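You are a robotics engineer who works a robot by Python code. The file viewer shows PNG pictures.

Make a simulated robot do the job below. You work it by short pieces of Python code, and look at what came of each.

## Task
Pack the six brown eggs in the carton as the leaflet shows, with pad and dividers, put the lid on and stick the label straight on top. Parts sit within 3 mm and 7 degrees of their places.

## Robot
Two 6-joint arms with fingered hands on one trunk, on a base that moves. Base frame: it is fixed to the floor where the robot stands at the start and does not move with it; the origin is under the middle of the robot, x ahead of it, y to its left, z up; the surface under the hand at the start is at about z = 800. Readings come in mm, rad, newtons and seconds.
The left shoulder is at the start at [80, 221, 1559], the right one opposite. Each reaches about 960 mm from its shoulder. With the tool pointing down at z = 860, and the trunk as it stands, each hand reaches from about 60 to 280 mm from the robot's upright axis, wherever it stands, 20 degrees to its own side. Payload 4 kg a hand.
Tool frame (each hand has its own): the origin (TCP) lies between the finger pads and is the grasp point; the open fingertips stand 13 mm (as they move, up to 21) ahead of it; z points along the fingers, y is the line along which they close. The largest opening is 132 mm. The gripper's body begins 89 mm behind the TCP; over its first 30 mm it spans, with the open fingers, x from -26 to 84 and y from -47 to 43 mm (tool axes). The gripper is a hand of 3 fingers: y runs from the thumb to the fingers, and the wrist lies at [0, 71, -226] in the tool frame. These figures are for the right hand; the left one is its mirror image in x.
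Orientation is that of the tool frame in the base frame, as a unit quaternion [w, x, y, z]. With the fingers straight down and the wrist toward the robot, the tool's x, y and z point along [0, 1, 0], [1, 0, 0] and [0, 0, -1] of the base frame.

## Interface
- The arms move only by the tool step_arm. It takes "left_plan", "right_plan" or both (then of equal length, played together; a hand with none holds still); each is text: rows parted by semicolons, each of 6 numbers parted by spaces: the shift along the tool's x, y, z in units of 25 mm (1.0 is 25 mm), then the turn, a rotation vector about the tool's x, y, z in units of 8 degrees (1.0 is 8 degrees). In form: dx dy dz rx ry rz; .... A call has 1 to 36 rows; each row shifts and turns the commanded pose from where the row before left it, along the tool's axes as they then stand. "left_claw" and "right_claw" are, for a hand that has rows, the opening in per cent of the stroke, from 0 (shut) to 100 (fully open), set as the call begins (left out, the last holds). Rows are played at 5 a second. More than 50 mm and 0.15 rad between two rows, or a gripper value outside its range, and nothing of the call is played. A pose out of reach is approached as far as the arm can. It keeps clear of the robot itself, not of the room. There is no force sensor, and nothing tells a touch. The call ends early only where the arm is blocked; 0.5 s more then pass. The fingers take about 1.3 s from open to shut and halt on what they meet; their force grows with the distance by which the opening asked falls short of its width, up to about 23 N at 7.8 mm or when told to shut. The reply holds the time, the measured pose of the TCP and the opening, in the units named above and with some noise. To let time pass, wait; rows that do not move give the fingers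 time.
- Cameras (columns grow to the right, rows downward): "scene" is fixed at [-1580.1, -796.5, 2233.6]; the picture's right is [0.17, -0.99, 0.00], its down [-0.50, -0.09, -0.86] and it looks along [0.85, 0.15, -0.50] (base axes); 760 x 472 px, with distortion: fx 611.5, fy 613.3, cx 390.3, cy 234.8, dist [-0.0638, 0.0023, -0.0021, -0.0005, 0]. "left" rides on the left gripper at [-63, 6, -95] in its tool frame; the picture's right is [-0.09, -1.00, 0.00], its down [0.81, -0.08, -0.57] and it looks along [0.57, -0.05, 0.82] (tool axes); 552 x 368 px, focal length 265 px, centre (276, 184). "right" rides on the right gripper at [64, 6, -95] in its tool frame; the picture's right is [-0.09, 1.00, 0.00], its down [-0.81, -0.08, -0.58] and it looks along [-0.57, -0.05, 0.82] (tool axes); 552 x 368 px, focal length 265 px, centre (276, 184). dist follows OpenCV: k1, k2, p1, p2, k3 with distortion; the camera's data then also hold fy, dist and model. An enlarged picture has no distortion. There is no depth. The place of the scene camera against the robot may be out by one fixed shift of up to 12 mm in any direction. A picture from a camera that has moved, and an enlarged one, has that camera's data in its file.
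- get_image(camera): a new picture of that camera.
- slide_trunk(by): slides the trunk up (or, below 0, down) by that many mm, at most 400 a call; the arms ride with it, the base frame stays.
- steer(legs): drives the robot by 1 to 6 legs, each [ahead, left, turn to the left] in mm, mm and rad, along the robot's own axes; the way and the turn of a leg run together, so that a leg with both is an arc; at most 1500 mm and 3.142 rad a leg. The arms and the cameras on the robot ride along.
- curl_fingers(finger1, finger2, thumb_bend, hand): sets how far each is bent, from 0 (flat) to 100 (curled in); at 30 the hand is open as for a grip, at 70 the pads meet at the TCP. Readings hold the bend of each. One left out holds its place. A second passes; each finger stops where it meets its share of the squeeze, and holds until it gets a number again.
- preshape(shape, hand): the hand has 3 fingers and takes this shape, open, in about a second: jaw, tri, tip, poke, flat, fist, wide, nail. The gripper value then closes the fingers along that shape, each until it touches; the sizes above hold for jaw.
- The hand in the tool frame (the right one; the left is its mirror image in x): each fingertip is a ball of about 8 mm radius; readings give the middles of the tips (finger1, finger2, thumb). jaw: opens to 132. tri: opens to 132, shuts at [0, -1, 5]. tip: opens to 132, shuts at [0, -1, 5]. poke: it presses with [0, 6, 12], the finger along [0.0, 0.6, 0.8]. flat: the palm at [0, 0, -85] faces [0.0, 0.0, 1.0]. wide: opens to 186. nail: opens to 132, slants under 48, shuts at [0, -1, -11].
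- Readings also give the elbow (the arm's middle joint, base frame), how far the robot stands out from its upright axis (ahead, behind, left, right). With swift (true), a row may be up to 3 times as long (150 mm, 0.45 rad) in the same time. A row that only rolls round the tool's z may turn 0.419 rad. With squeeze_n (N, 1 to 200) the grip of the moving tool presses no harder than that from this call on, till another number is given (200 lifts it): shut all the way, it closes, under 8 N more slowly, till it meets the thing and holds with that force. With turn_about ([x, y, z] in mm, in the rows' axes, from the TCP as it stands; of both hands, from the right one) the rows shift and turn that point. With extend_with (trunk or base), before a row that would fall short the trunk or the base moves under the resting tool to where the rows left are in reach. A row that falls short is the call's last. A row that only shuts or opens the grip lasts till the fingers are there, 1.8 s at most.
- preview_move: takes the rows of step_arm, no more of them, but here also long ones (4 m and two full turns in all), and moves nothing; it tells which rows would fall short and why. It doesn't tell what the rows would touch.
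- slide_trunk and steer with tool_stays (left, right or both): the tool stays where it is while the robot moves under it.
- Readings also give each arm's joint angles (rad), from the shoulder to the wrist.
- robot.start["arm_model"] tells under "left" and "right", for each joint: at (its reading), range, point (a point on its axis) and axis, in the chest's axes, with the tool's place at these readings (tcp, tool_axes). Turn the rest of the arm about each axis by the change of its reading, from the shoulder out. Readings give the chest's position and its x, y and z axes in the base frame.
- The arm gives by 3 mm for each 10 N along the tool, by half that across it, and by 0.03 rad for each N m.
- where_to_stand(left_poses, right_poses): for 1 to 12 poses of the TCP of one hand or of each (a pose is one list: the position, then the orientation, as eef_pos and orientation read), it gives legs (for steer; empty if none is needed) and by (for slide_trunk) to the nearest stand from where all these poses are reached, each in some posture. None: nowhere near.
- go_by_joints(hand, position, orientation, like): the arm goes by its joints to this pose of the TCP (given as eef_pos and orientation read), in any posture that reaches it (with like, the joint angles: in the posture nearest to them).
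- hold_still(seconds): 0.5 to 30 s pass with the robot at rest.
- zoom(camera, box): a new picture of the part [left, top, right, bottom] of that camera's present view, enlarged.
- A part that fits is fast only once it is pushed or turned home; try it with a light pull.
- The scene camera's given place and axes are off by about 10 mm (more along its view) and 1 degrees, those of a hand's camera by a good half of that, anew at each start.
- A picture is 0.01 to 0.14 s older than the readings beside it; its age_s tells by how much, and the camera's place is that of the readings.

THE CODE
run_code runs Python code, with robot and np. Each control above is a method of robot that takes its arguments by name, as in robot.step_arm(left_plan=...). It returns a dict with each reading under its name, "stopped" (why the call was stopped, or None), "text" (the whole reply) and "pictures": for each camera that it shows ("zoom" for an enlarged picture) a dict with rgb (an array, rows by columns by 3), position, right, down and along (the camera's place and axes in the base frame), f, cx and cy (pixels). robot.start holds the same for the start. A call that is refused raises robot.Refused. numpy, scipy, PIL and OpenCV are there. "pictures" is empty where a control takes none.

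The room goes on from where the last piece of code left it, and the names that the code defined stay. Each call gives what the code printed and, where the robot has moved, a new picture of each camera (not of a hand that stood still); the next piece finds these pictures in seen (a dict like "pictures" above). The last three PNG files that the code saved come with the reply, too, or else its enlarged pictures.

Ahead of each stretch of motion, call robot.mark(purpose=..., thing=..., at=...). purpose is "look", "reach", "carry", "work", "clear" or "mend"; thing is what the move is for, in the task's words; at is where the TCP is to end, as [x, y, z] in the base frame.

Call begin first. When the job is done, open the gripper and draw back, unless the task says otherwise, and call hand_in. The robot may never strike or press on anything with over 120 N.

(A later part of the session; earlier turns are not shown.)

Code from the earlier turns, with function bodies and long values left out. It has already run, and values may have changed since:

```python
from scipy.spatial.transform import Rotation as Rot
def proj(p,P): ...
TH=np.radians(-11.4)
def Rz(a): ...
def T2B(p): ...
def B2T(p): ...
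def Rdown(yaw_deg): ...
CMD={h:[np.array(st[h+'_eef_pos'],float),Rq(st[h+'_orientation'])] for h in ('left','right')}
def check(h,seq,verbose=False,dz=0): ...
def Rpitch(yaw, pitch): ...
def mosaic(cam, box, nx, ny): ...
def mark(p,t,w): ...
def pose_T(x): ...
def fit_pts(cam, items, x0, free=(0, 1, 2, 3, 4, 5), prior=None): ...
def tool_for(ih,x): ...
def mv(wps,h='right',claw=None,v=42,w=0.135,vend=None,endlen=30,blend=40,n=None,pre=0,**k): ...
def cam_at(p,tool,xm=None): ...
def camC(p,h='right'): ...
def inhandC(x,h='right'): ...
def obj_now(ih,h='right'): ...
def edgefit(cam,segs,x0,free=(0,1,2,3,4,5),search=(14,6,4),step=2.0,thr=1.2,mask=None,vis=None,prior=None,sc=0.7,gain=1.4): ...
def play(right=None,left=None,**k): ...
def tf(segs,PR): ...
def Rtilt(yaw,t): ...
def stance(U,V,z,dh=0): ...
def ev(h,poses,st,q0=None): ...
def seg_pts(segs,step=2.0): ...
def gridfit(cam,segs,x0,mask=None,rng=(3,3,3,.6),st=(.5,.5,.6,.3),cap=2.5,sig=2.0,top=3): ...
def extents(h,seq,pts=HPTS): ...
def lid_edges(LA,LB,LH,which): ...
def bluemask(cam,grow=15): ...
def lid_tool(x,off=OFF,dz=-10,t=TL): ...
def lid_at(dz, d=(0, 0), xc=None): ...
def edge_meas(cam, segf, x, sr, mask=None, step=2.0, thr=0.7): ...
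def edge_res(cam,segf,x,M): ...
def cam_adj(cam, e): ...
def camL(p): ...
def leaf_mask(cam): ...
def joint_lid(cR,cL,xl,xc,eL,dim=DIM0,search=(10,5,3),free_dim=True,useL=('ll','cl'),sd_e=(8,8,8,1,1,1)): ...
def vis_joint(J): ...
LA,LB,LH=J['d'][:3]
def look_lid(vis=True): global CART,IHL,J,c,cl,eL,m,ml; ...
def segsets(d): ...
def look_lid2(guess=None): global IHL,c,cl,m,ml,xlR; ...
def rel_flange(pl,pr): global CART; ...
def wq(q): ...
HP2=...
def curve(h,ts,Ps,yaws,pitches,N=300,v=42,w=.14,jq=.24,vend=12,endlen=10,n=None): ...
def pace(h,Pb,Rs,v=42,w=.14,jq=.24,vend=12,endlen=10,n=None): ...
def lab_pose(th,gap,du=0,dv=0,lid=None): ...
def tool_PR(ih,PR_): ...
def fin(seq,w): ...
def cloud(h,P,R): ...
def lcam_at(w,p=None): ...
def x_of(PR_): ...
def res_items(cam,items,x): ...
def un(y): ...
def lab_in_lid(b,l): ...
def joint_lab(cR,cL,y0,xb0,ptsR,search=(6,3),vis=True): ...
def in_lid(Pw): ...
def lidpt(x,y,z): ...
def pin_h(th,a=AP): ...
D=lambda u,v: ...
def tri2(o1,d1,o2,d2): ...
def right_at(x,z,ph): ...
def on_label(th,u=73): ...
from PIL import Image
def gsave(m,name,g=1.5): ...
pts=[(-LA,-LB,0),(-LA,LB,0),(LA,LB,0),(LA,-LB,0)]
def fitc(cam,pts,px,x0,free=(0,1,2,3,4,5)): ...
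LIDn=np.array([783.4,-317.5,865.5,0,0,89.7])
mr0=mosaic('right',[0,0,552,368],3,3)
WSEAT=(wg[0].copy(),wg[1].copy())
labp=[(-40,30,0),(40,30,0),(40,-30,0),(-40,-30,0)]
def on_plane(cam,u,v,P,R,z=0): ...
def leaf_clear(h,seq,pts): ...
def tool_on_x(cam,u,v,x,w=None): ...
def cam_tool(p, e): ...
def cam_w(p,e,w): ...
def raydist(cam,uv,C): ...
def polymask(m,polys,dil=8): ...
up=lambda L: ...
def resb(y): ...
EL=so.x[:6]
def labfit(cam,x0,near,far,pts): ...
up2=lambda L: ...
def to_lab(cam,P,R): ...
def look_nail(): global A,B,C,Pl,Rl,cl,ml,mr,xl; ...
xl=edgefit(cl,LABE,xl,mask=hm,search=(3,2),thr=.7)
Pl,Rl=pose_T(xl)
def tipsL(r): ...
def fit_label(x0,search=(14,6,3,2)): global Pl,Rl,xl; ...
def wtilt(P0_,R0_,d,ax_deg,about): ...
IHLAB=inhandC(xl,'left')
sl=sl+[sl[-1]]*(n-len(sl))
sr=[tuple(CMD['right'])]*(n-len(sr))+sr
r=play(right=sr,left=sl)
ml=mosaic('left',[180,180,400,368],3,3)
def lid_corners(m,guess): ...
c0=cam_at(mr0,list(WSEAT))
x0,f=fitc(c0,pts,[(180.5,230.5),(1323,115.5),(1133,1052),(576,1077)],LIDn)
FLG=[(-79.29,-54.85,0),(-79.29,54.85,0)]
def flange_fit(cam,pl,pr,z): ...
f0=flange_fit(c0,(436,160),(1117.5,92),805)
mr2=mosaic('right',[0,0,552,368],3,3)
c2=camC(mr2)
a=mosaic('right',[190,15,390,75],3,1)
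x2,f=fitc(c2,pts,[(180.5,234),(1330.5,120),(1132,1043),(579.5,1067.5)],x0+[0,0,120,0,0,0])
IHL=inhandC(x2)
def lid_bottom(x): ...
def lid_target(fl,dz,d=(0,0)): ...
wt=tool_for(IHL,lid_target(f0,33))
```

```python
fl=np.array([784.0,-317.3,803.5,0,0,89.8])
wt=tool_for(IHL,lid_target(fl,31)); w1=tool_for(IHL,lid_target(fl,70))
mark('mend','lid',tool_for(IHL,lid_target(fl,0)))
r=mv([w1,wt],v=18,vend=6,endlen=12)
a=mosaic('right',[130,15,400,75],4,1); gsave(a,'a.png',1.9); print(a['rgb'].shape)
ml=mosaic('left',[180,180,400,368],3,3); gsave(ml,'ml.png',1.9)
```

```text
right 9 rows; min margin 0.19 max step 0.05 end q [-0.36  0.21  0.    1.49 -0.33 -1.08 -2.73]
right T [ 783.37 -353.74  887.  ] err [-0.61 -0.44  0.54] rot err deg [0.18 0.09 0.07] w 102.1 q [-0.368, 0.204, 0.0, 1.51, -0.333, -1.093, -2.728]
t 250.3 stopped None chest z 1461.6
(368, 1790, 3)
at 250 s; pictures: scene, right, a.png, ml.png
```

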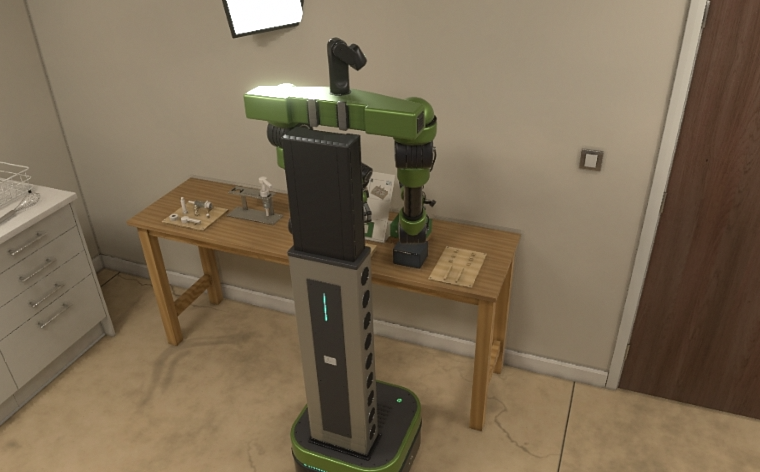

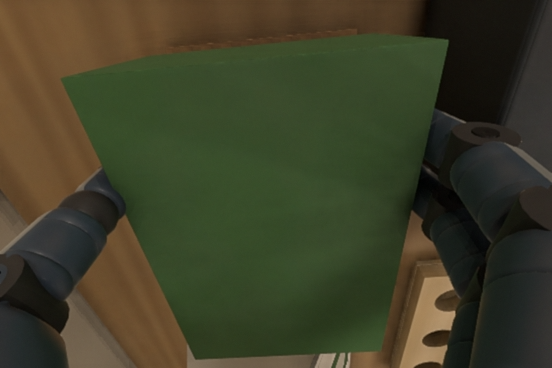

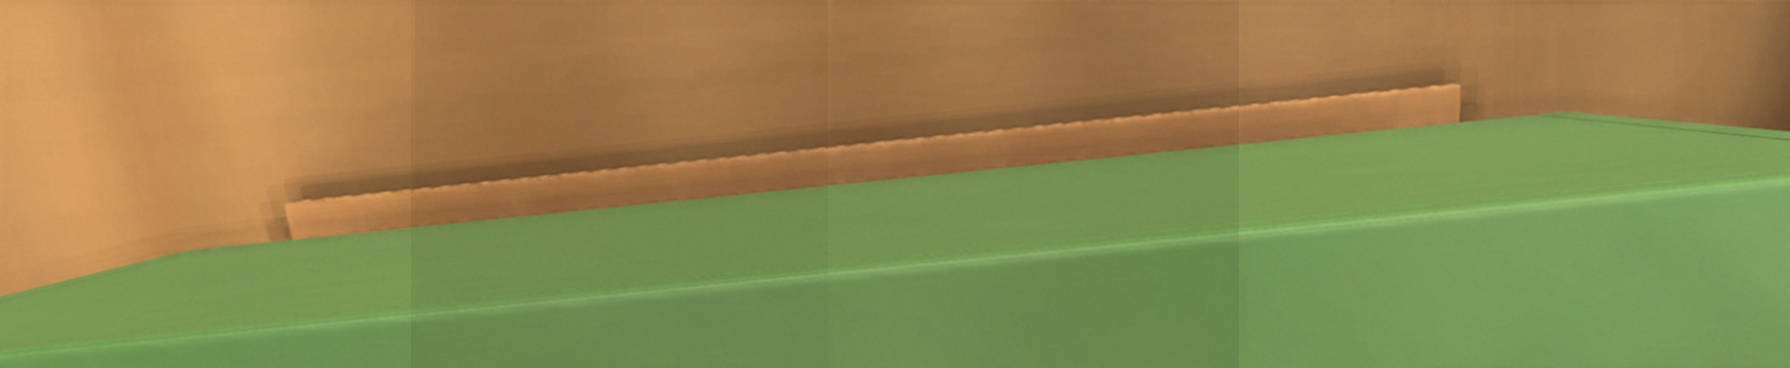

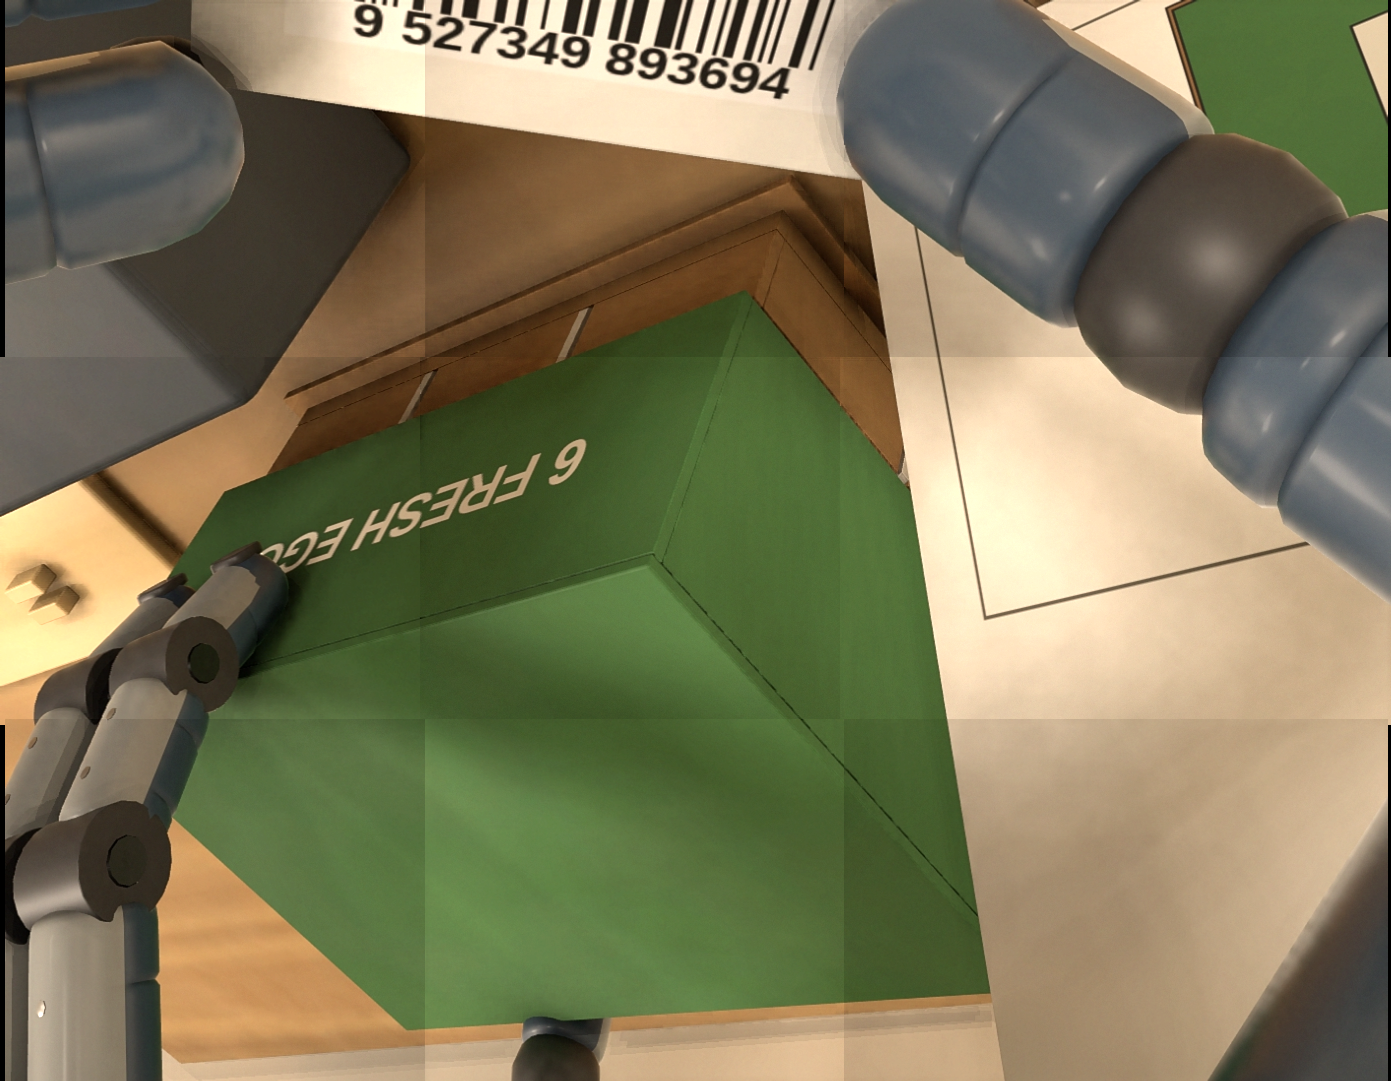

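```python
f3=flange_fit(camC(a),(285.5,203.5),(1460,84),805)
xn=obj_now(IHL); print('lid',xn,'bottom',lid_bottom(xn))
P,R=pose_T(xn); print([proj(camC(a),P+R@np.array(q)) for q in [(-LA,-LB,-LH),(-LA,LB,-LH)]])
print('seated ref: lid bottom - flange',lid_bottom(x0)-f0[:3],' now',lid_bottom(xn)-f3[:3], 'yaw',xn[5]-f3[5])
```

```text
pose [ 785.64 -317.47  804.49    0.      0.     89.75] rms px 0.0 max 0.0
lid [ 784.   -317.3   896.62    0.2    -0.2    89.8 ] bottom [ 784.   -317.03  835.8 ]
[array([183.76, 254.86]), array([1571.49,  114.03])]
seated ref: lid bottom - flange [-0.04  0.62  1.35]  now [-1.64  0.44 31.31] yaw 0.04777249650152271
at 250 s; pictures: none, as the robot has not moved
```

```python
fl=np.array([785.3,-317.6,804.4,0,0,89.8])
sq=[tool_for(IHL,lid_target(fl,dz)) for dz in (28.5,25.5,21,15,9,4,0.5,-2,-3.5)]
r=play(right=sq)
a=mosaic('right',[130,15,400,75],4,1); gsave(a,'a.png',1.9)
ml=mosaic('left',[180,180,400,368],3,3); gsave(ml,'ml.png',1.9)
mr3=mosaic('right',[0,0,552,368],3,3); gsave(mr3,'mr.png',1.5)
```

```text
right T [ 785.98 -353.01  855.8 ] err [0.69 0.59 2.94] rot err deg [0.09 0.16 0.07] w 101.9 q [-0.367, 0.211, 0.0, 1.41, -0.349, -1.007, -2.697]
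t 252.3 stopped None chest z 1461.6
at 252 s; pictures: scene, right, a.png, ml.png, mr.png
```

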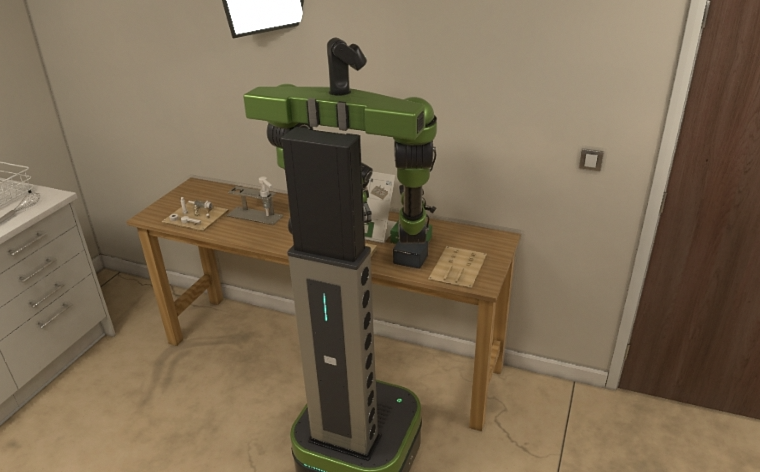

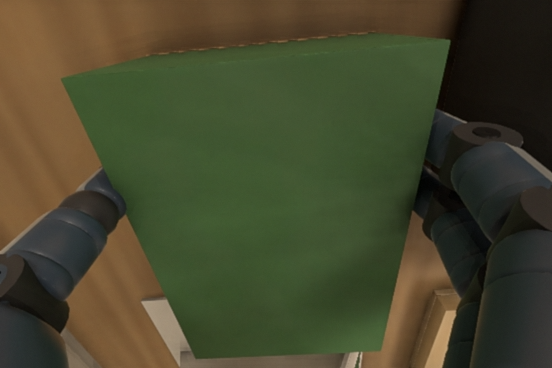

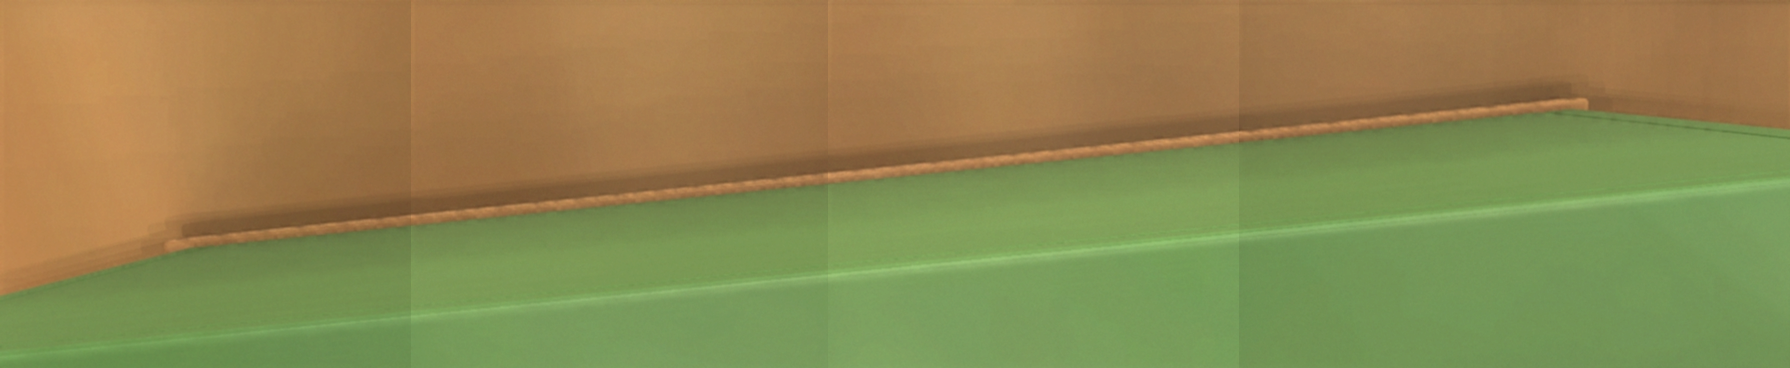

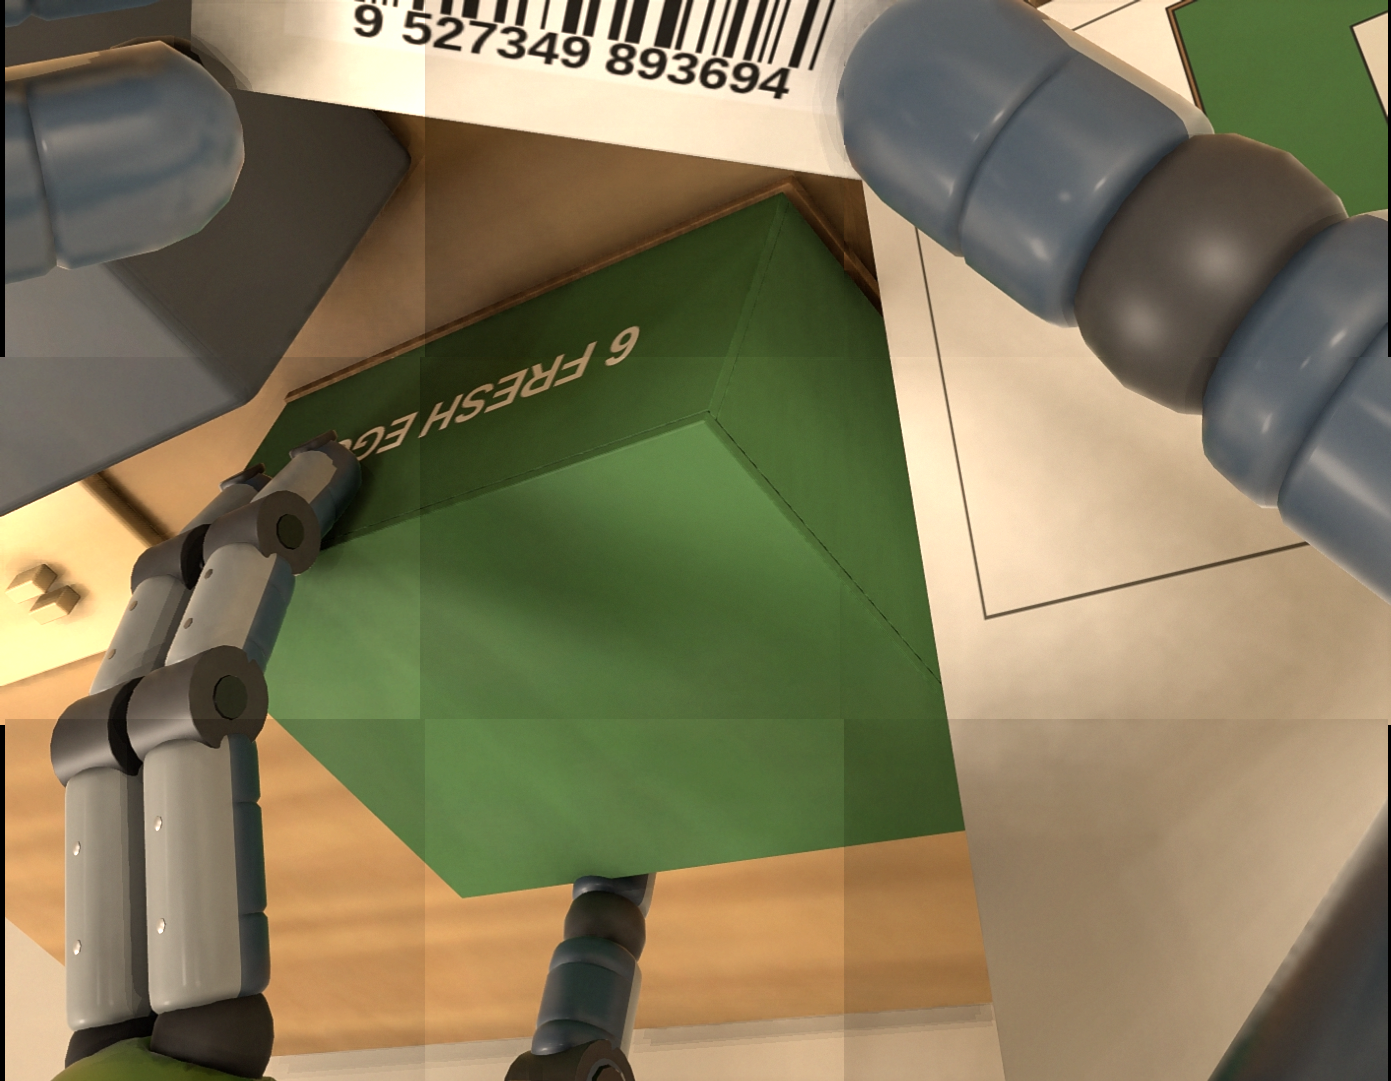

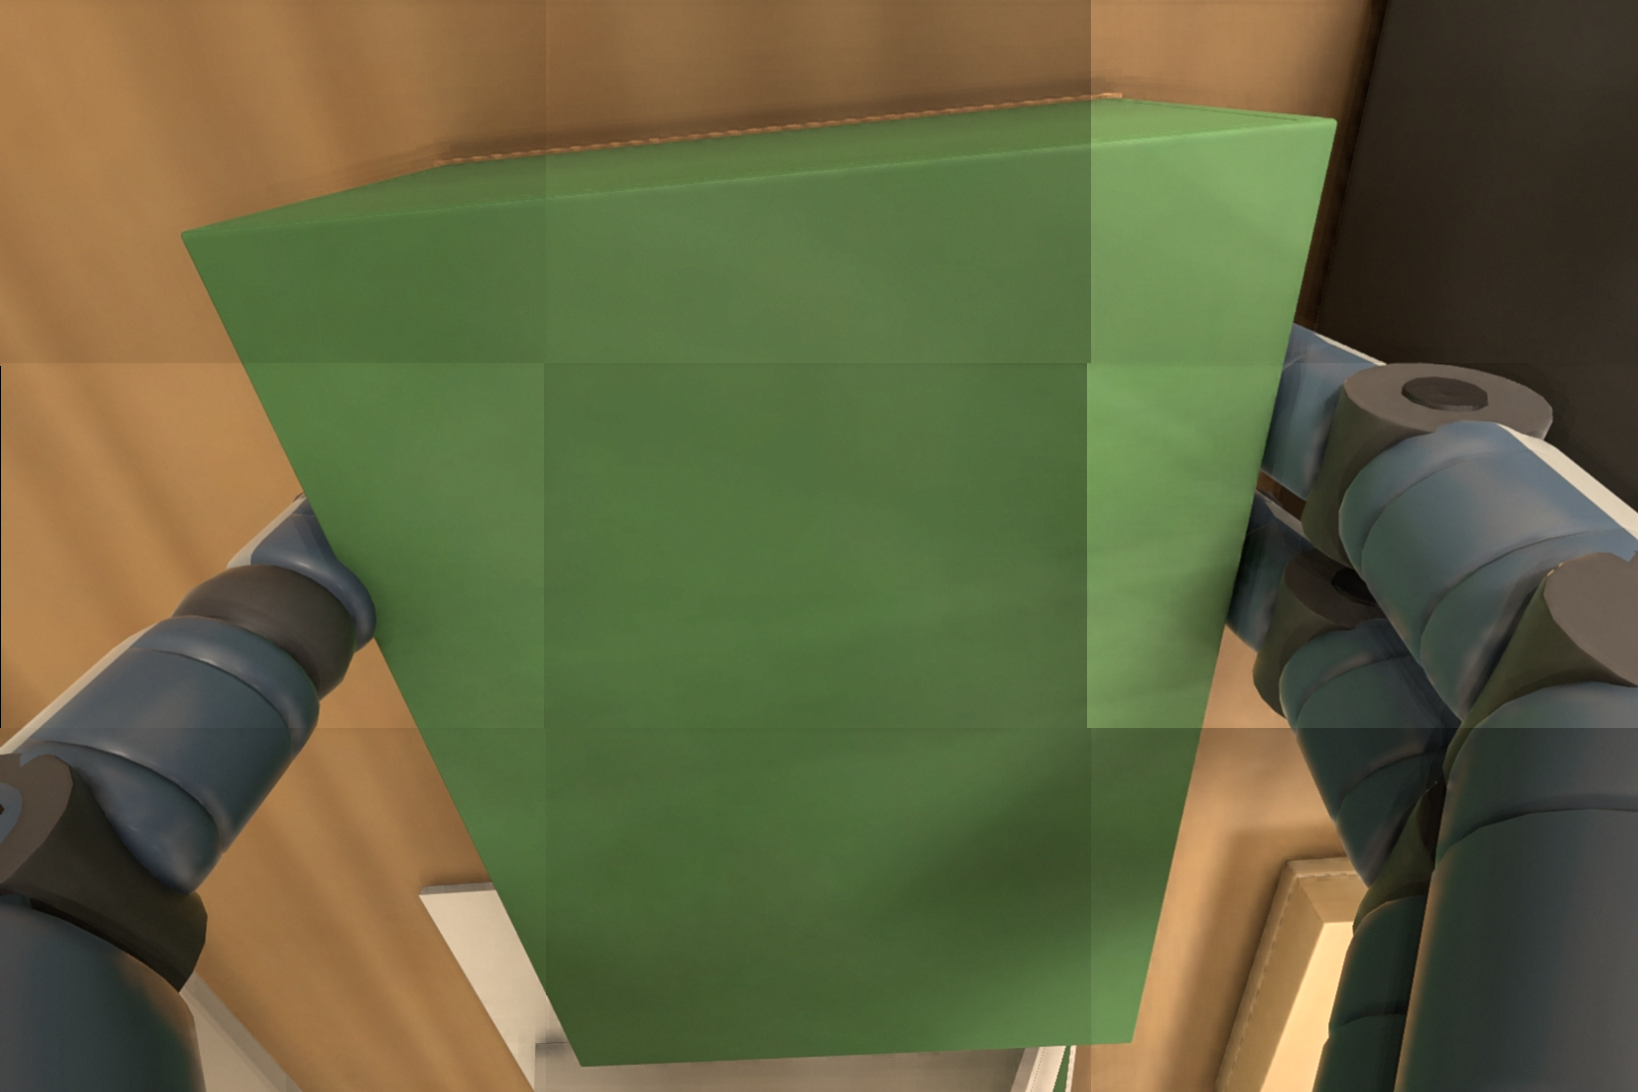

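```python
x3,f=fitc(camC(mr3),pts,[(180.5,234.5),(1337,120),(1133,1042),(581.5,1065)],x0); print('lid',x3,f)
LIDL=np.array([786.3,-317.6,864.5,0,0,90.0])   # first guess in the left hand's frame
def lab_tool(lid,dz,d=(0,0),rot=(0,0,0)):
    return tool_for(IHLAB,np.array([lid[0]+d[0],lid[1]+d[1],lid[2]+dz,lid[3]+rot[0],lid[4]+rot[1],lid[5]+rot[2]]))
wl=lab_tool(LIDL,22); print(B2T(wl[0]),np.degrees(Rot.from_matrix(Rz(-TH)@wl[1]@Rdown(-180).T@Rz(TH)).as_rotvec()))
wr0=(CMD['right'][0].copy(),CMD['right'][1].copy())
s1=[(wr0[0]+[0,0,dz],wr0[1]) for dz in (1.5,3,8,22,40)]
keep=CMD['right']; CMD['right']=list(s1[-1])
wr=(T2B((786,-465,905)),Rpitch(90,52))
sr=curve('right',[0,.45,1],[B2T(s1[-1][0]),(786,-415,915),B2T(wr[0])],[179.7,138,90],[0,22,52]); check('right',sr)
CMD['right']=keep
sl=curve('left',[0,.65,1],[B2T(CMD['left'][0]),(748,-315,918),B2T(wl[0])],[-135,-166,-175.5],[17,4,0],v=30,vend=9); sl=fin(sl,wl)
print(len(sr),len(sl))
n=len(sl)+7; sl=[tuple(CMD['left'])]*7+sl; sr=sr+[sr[-1]]*(n-len(sr)); check('left',sl); print(leaf_clear('left',sl,HP2))
el,er=extents('left',sl,HP2),extents('right',sr,HP2)
print(np.c_[el[:,:3],el[:,9:],er[:,:3],er[:,9:],np.linalg.norm(el[:,9:]-er[:,9:],axis=1)].round())
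```

```text
lid [ 785.05 -317.6   863.09    0.09    0.14   89.81] [-0.07 -0.22 -0.01 -0.06 -0.97  0.32  1.16  0.27]
[ 784.01 -344.54  882.98] [-0.11  0.61  4.79]
right 15 rows; min margin 0.30 max step 0.13 end q [ 0.2   0.36  0.    1.24  0.21 -1.65 -1.75]
15 12
left 19 rows; min margin 0.28 max step 0.10 end q [-0.59  0.39  0.    1.22 -0.46 -1.09 -2.37]
[95. 95. 95. 95. 95. 95. 95. 89. 78. 64. 50. 49. 41. 53. 53. 42. 40. 40. 40.]
[[ 635. -155.  940.  634. -156. 1177.  785. -358.  895.  720. -339. 1122.  210.]
 [ 635. -155.  940.  634. -156. 1177.  785. -367.  900.  732. -347. 1129.  219.]
 [ 635. -155.  940.  634. -156. 1177.  786. -378.  905.  747. -359. 1138.  235.]
 [ 635. -155.  940.  634. -156. 1177.  786. -388.  909.  762. -374. 1144.  255.]
 [ 635. -155.  940.  634. -156. 1177.  786. -398.  912.  776. -392. 1149.  277.]
 [ 635. -155.  940.  634. -156. 1177.  786. -407.  914.  789. -409. 1151.  298.]
 [ 635. -155.  940.  634. -156. 1177.  786. -416.  915.  801. -429. 1151.  321.]
 [ 641. -165.  940.  638. -168. 1177.  786. -424.  915.  809. -451. 1149.  332.]
 [ 654. -185.  939.  646. -192. 1176.  786. -431.  915.  815. -475. 1146.  331.]
 [ 670. -210.  938.  655. -220. 1174.  786. -439.  914.  817. -499. 1141.  325.]
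 [ 686. -234.  936.  664. -247. 1171.  786. -446.  913.  816. -525. 1135.  318.]
 [ 702. -258.  933.  673. -273. 1167.  786. -452.  912.  811. -550. 1126.  312.]
 [ 719. -282.  928.  682. -297. 1162.  786. -459.  909.  802. -574. 1116.  305.]
 [ 737. -304.  922.  691. -318. 1154.  786. -463.  907.  792. -591. 1106.  295.]
 [ 757. -324.  913.  701. -335. 1143.  786. -465.  905.  786. -599. 1100.  281.]
 [ 771. -336.  900.  708. -345. 1129.  786. -465.  905.  786. -599. 1100.  267.]
 [ 778. -342.  891.  712. -349. 1119.  786. -465.  905.  786. -599. 1100.  262.]
 [ 782. -344.  886.  714. -350. 1113.  786. -465.  905.  786. -599. 1100.  260.]
 [ 784. -345.  883.  716. -350. 1110.  786. -465.  905.  786. -599. 1100.  259.]]
at 252 s; pictures: none, as the robot has not moved
```

```python
mark('clear','lid',wr)
r=play(right=s1,right_claw=92,quiet=True)
mark('carry','label',lab_tool(LIDL,2))
r=play(right=sr,left=sl,right_claw=0); print(r['left_gripper_width'],r['left_fingertips'])
ml=mosaic('left',[92,0,460,330],4,3); gsave(ml,'ml.png',1.6); print(ml['rgb'].shape)
mr=mosaic('right',[120,0,552,288],3,3); gsave(mr,'mr.png',1.6)
```

```text
right T [ 785.88 -465.35  905.7 ] err [-0.12 -0.35  0.7 ] rot err deg [-0.16  0.03  0.31] w 0.0 q [0.192, 0.346, 0.0, 1.283, 0.202, -1.662, -1.744]
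left T [ 781.56 -344.72  882.1 ] err [-2.46 -0.18 -0.88] rot err deg [-0.03 -0.05 -0.03] w 44.0 q [-0.597, 0.37, 0.0, 1.267, -0.457, -1.108, -2.374]
t 259.0 stopped None chest z 1460.9
44.0 [[-12.0, 30.2, -10.7], [12.4, 31.2, -10.9], [0.4, -29.3, -12.8]]
(1104, 1475, 3)
at 259 s; pictures: scene, right, left, ml.png, mr.png
```

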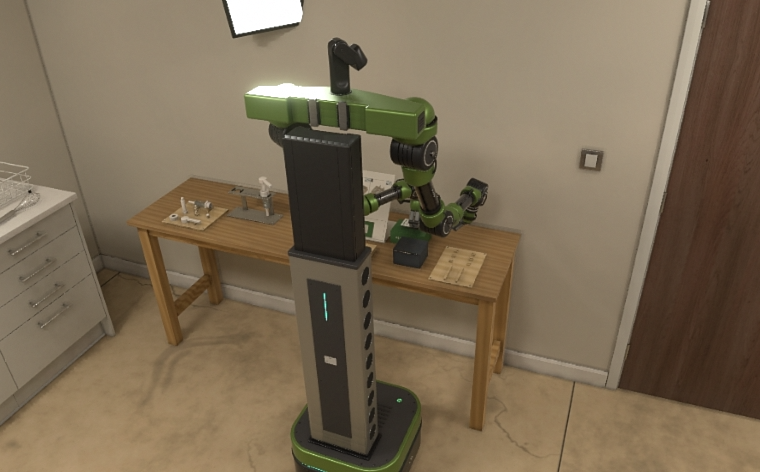

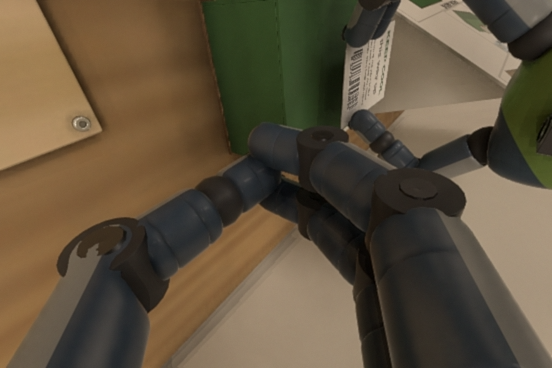

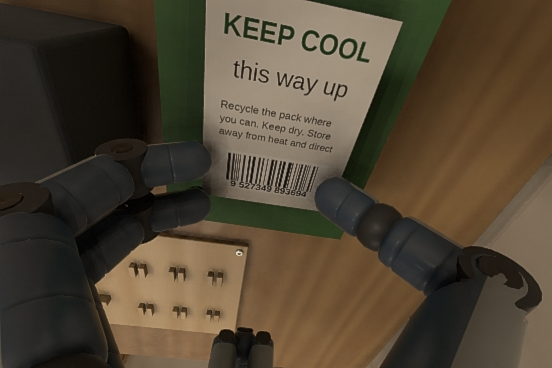

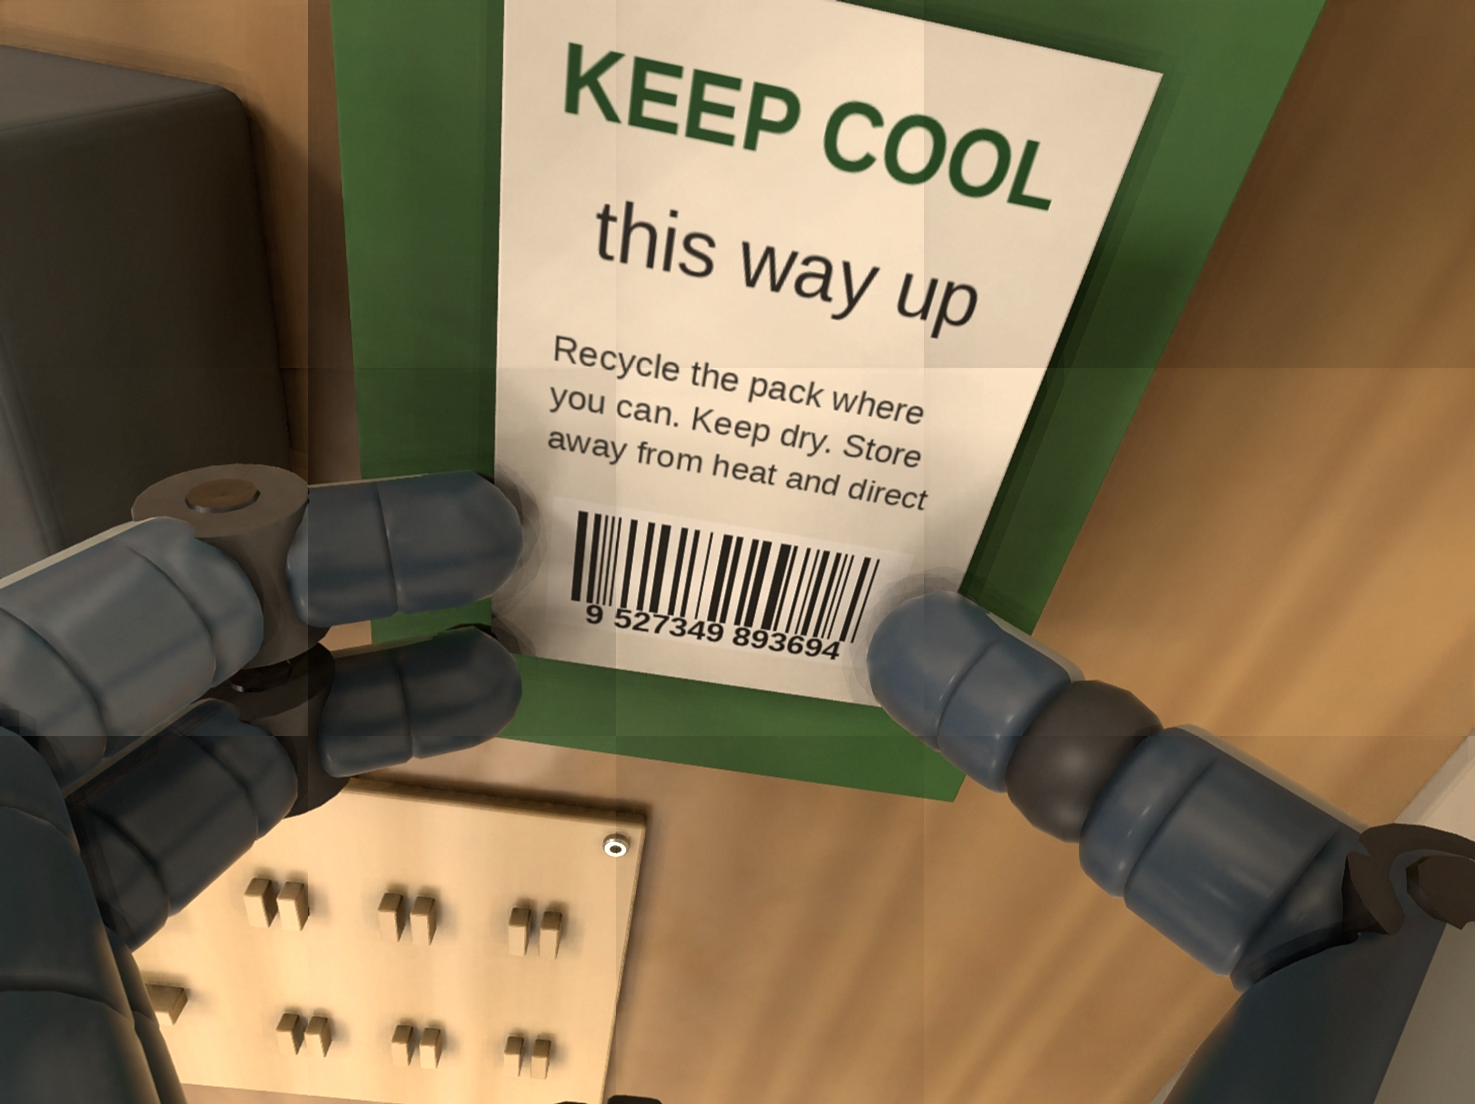

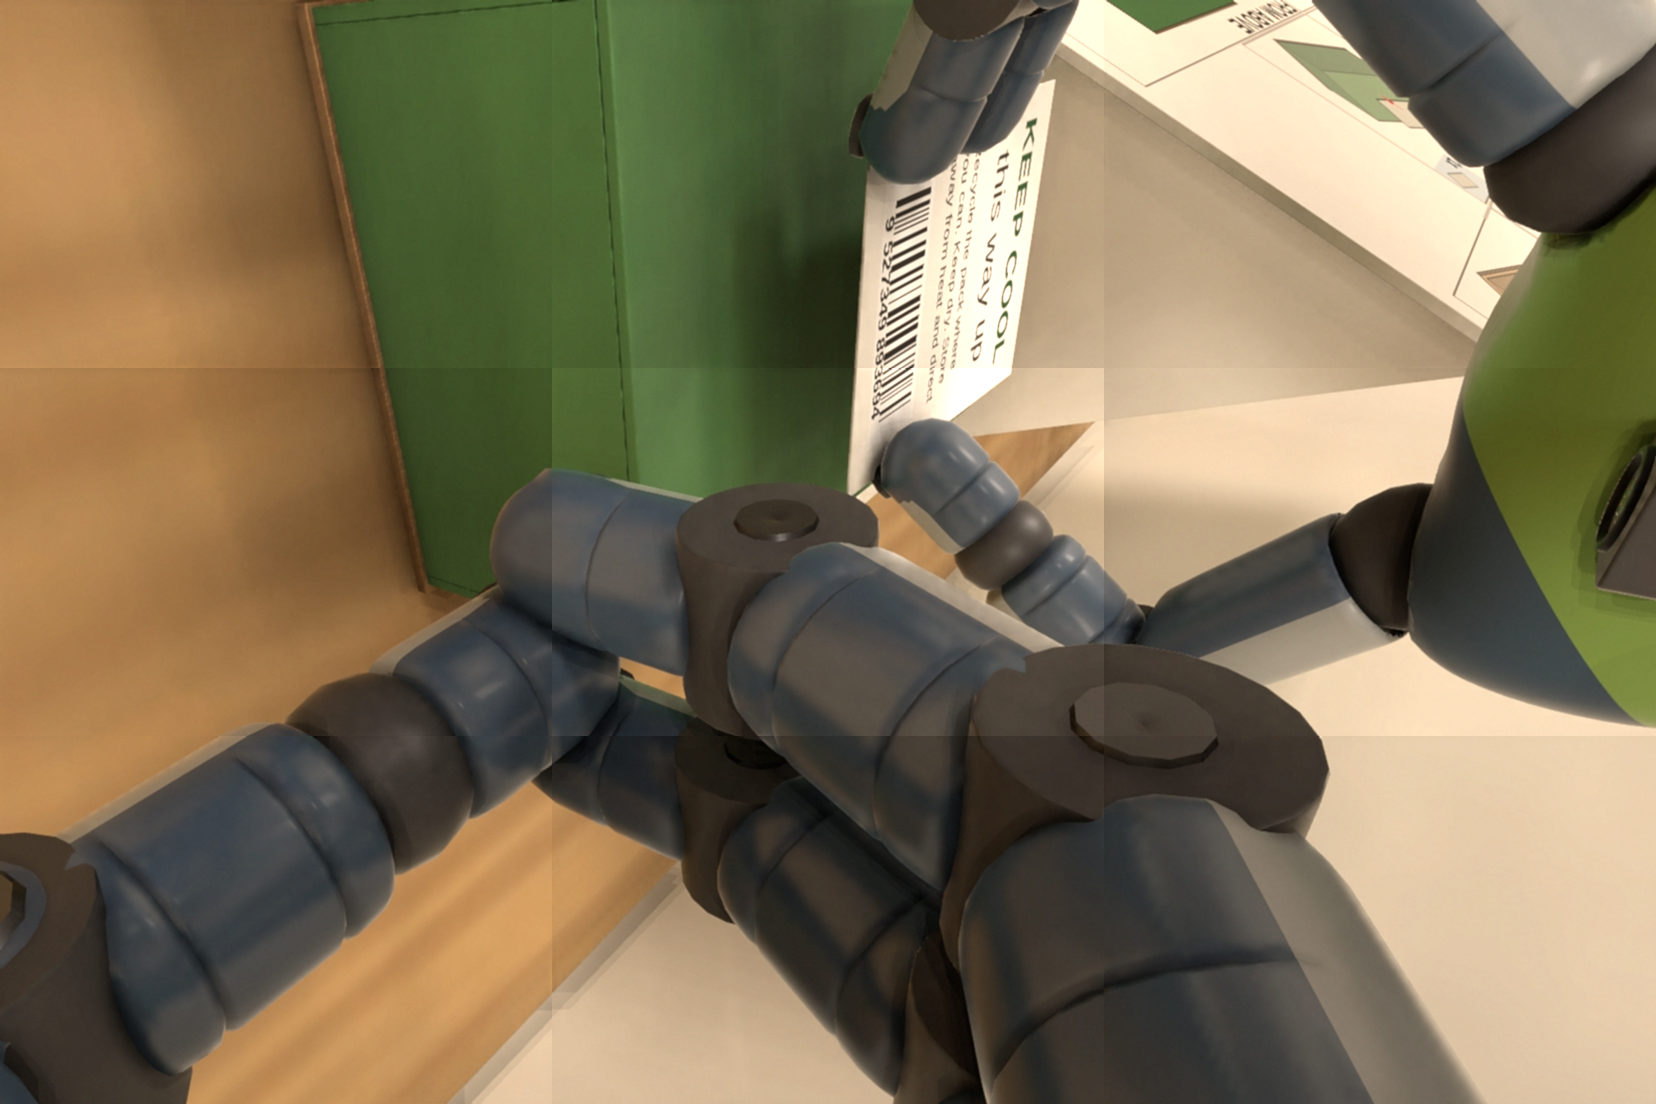

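```python
def zs(cam,box,name,g=2.0):
    m=mosaic(cam,box,1,1); Image.fromarray(np.clip(m['rgb']*g,0,255).astype(np.uint8)).resize((1104,736),Image.BICUBIC).save(name); return m
A=zs('right',[330,100,384,136],'a.png',1.7); B=zs('right',[330,16,384,52],'b.png',2.0)
ML4=ml; MR4=mr
cl=cam_w(ml,EL,CMD['left']); hm=fit_label(obj_now(IHLAB,'left'),search=(14,6,3,2)); print('change in hand',xl-obj_now(IHLAB,'left')); IHLAB=inhandC(xl,'left')
LC=[(-LA,LB,0),(LA,LB,0),(LA,-LB,0),(-LA,-LB,0)]
xd=fit_pts(cl,[('p',LC[3],np.array((954,802))),('l',LC[0],LC[1],(331,5)),('l',LC[0],LC[1],(360,455)),('l',LC[0],LC[1],(371.5,640)),('l',LC[2],LC[3],(1323,3)),('l',LC[2],LC[3],(1035,633)),('l',LC[3],LC[0],(502,738))],LIDL)
```

```text
edgefit [ 786.31 -317.52  886.32   -0.29    0.23   90.08] n 88 of 140 med px 0.03
tip in label [-17.56  33.29   7.58]
tip in label [-41.96  32.28   7.68]
tip in label [-25.03 -27.04   8.98]
change in hand [ 0.01  0.08 -0.18 -0.29  0.23  0.08]
pose [ 785.97 -316.97  864.18   -1.57    0.97   89.93] rms px 0.7 max 1.6
at 259 s; pictures: a.png, b.png, ml.png
```

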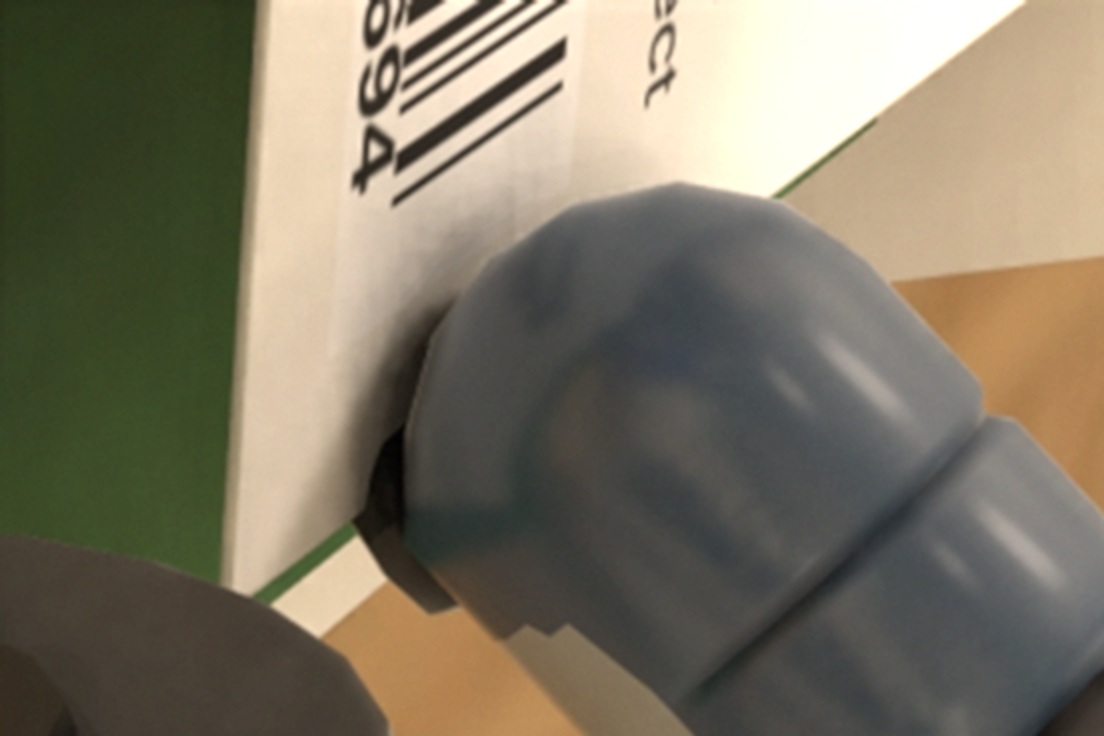

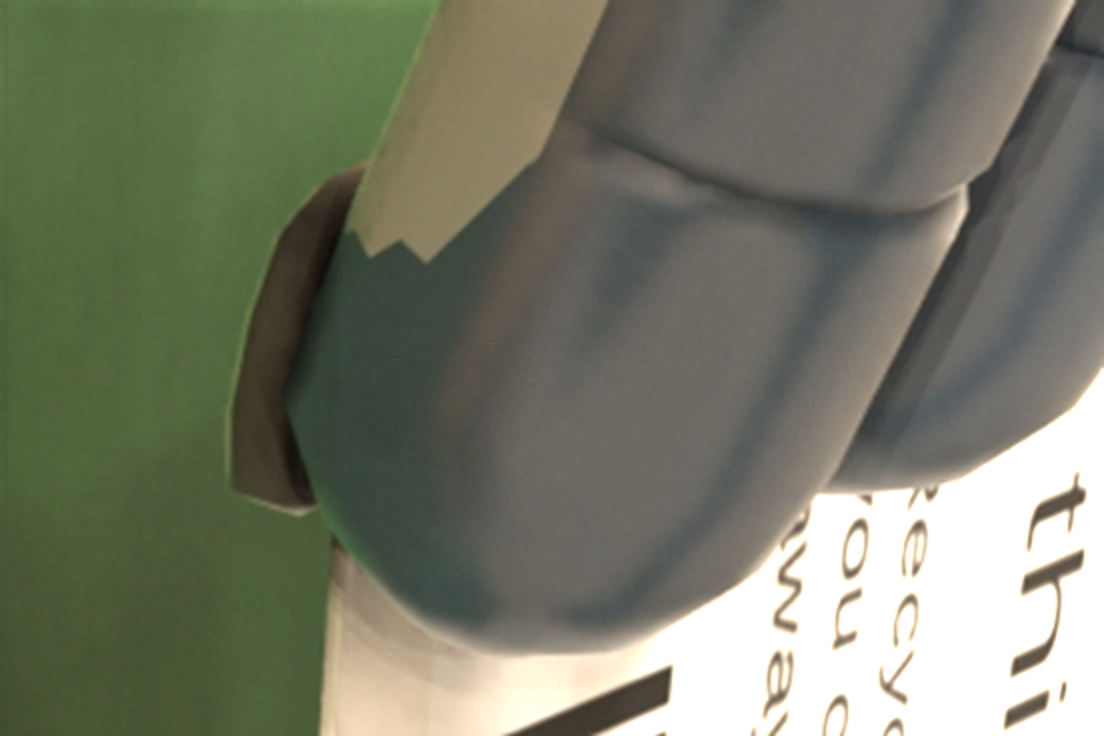

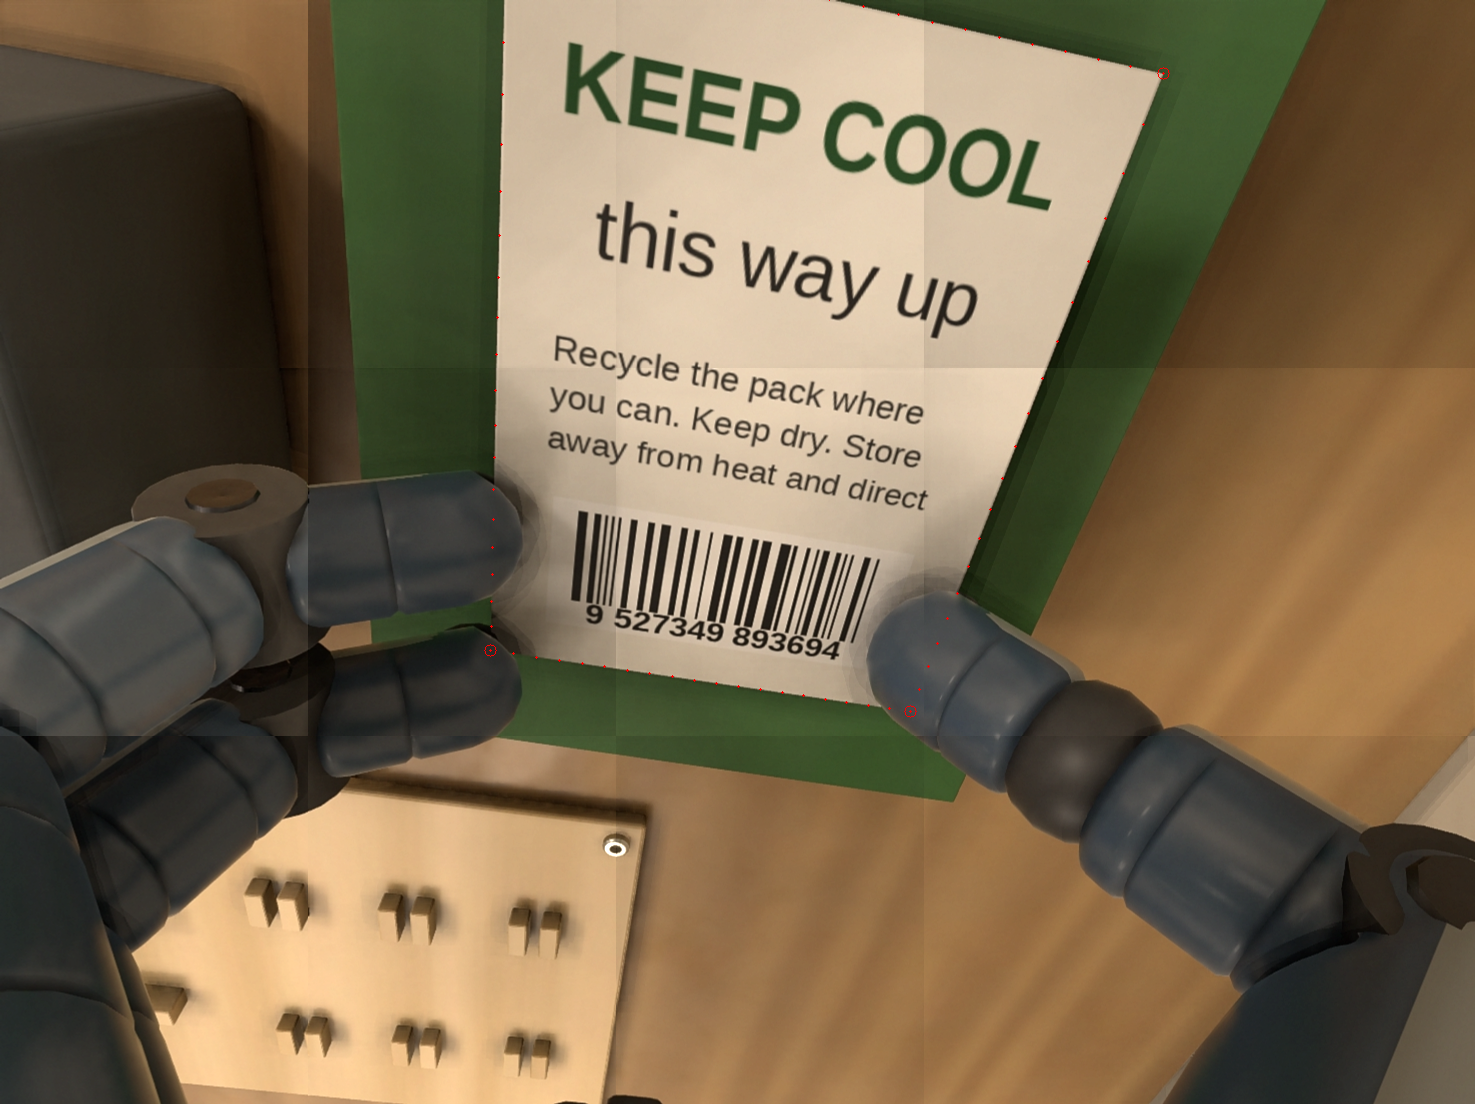

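```python
def rel_pose(xa,xb):  # pose of a in b's frame, expressed with table-like axes (U,V,z; deg)
    Pa,Ra=pose_T(xa);Pb,Rb=pose_T(xb); Q=Rz(np.pi/2)
    return np.r_[Q@(Rb.T@(Pa-Pb)),np.degrees(Q@Rot.from_matrix(Rb.T@Ra).as_rotvec())]
LIDT=[(LC[0],LC[1]),(LC[2],LC[3]),(LC[3],LC[0])]
lm=polymask(ml,[[tuple(proj(cl,Pl+Rl@np.array(q))) for q in labp]])|hm
xd=edgefit(cl,LIDT,xd,mask=lm,search=(3,2),thr=.7); print('left cam: label in lid',rel_pose(xl,xd))
cr=camC(mr)
xrl=fit_pts(cr,[('p',labp[1],np.array((1055,80))),('p',labp[2],np.array((1011,375))),('l',labp[3],labp[0],(866.5,172)),('l',labp[3],labp[0],(849.5,490)),('l',labp[2],labp[3],(860,489)),('l',labp[0],labp[1],(1030,88))],xl,prior=[20,20,20,2,2,2])
xrd=edgefit(cr,lid_edges(LA,LB,LH,['right','near']),np.array([785,-317.6,865,0,0,89.8]),free=(0,1,2),search=(14,6,3),thr=.5) if False else None
im=np.clip(mr['rgb']*1.6,0,255).astype(np.uint8)
Image.fromarray(im[0:640,280:1120]).resize((1680,1280),Image.BICUBIC).save('a.png')
```

```text
edgefit [ 785.91 -317.13  864.28   -1.32    0.84   89.85] n 95 of 209 med px 0.03
left cam: label in lid [ 0.52 -0.92 22.03  1.05  0.26  0.22]
pose [ 783.68 -319.9   887.01    0.88   -1.49   89.56] rms px 0.4 max 0.9
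at 259 s; pictures: a.png
```

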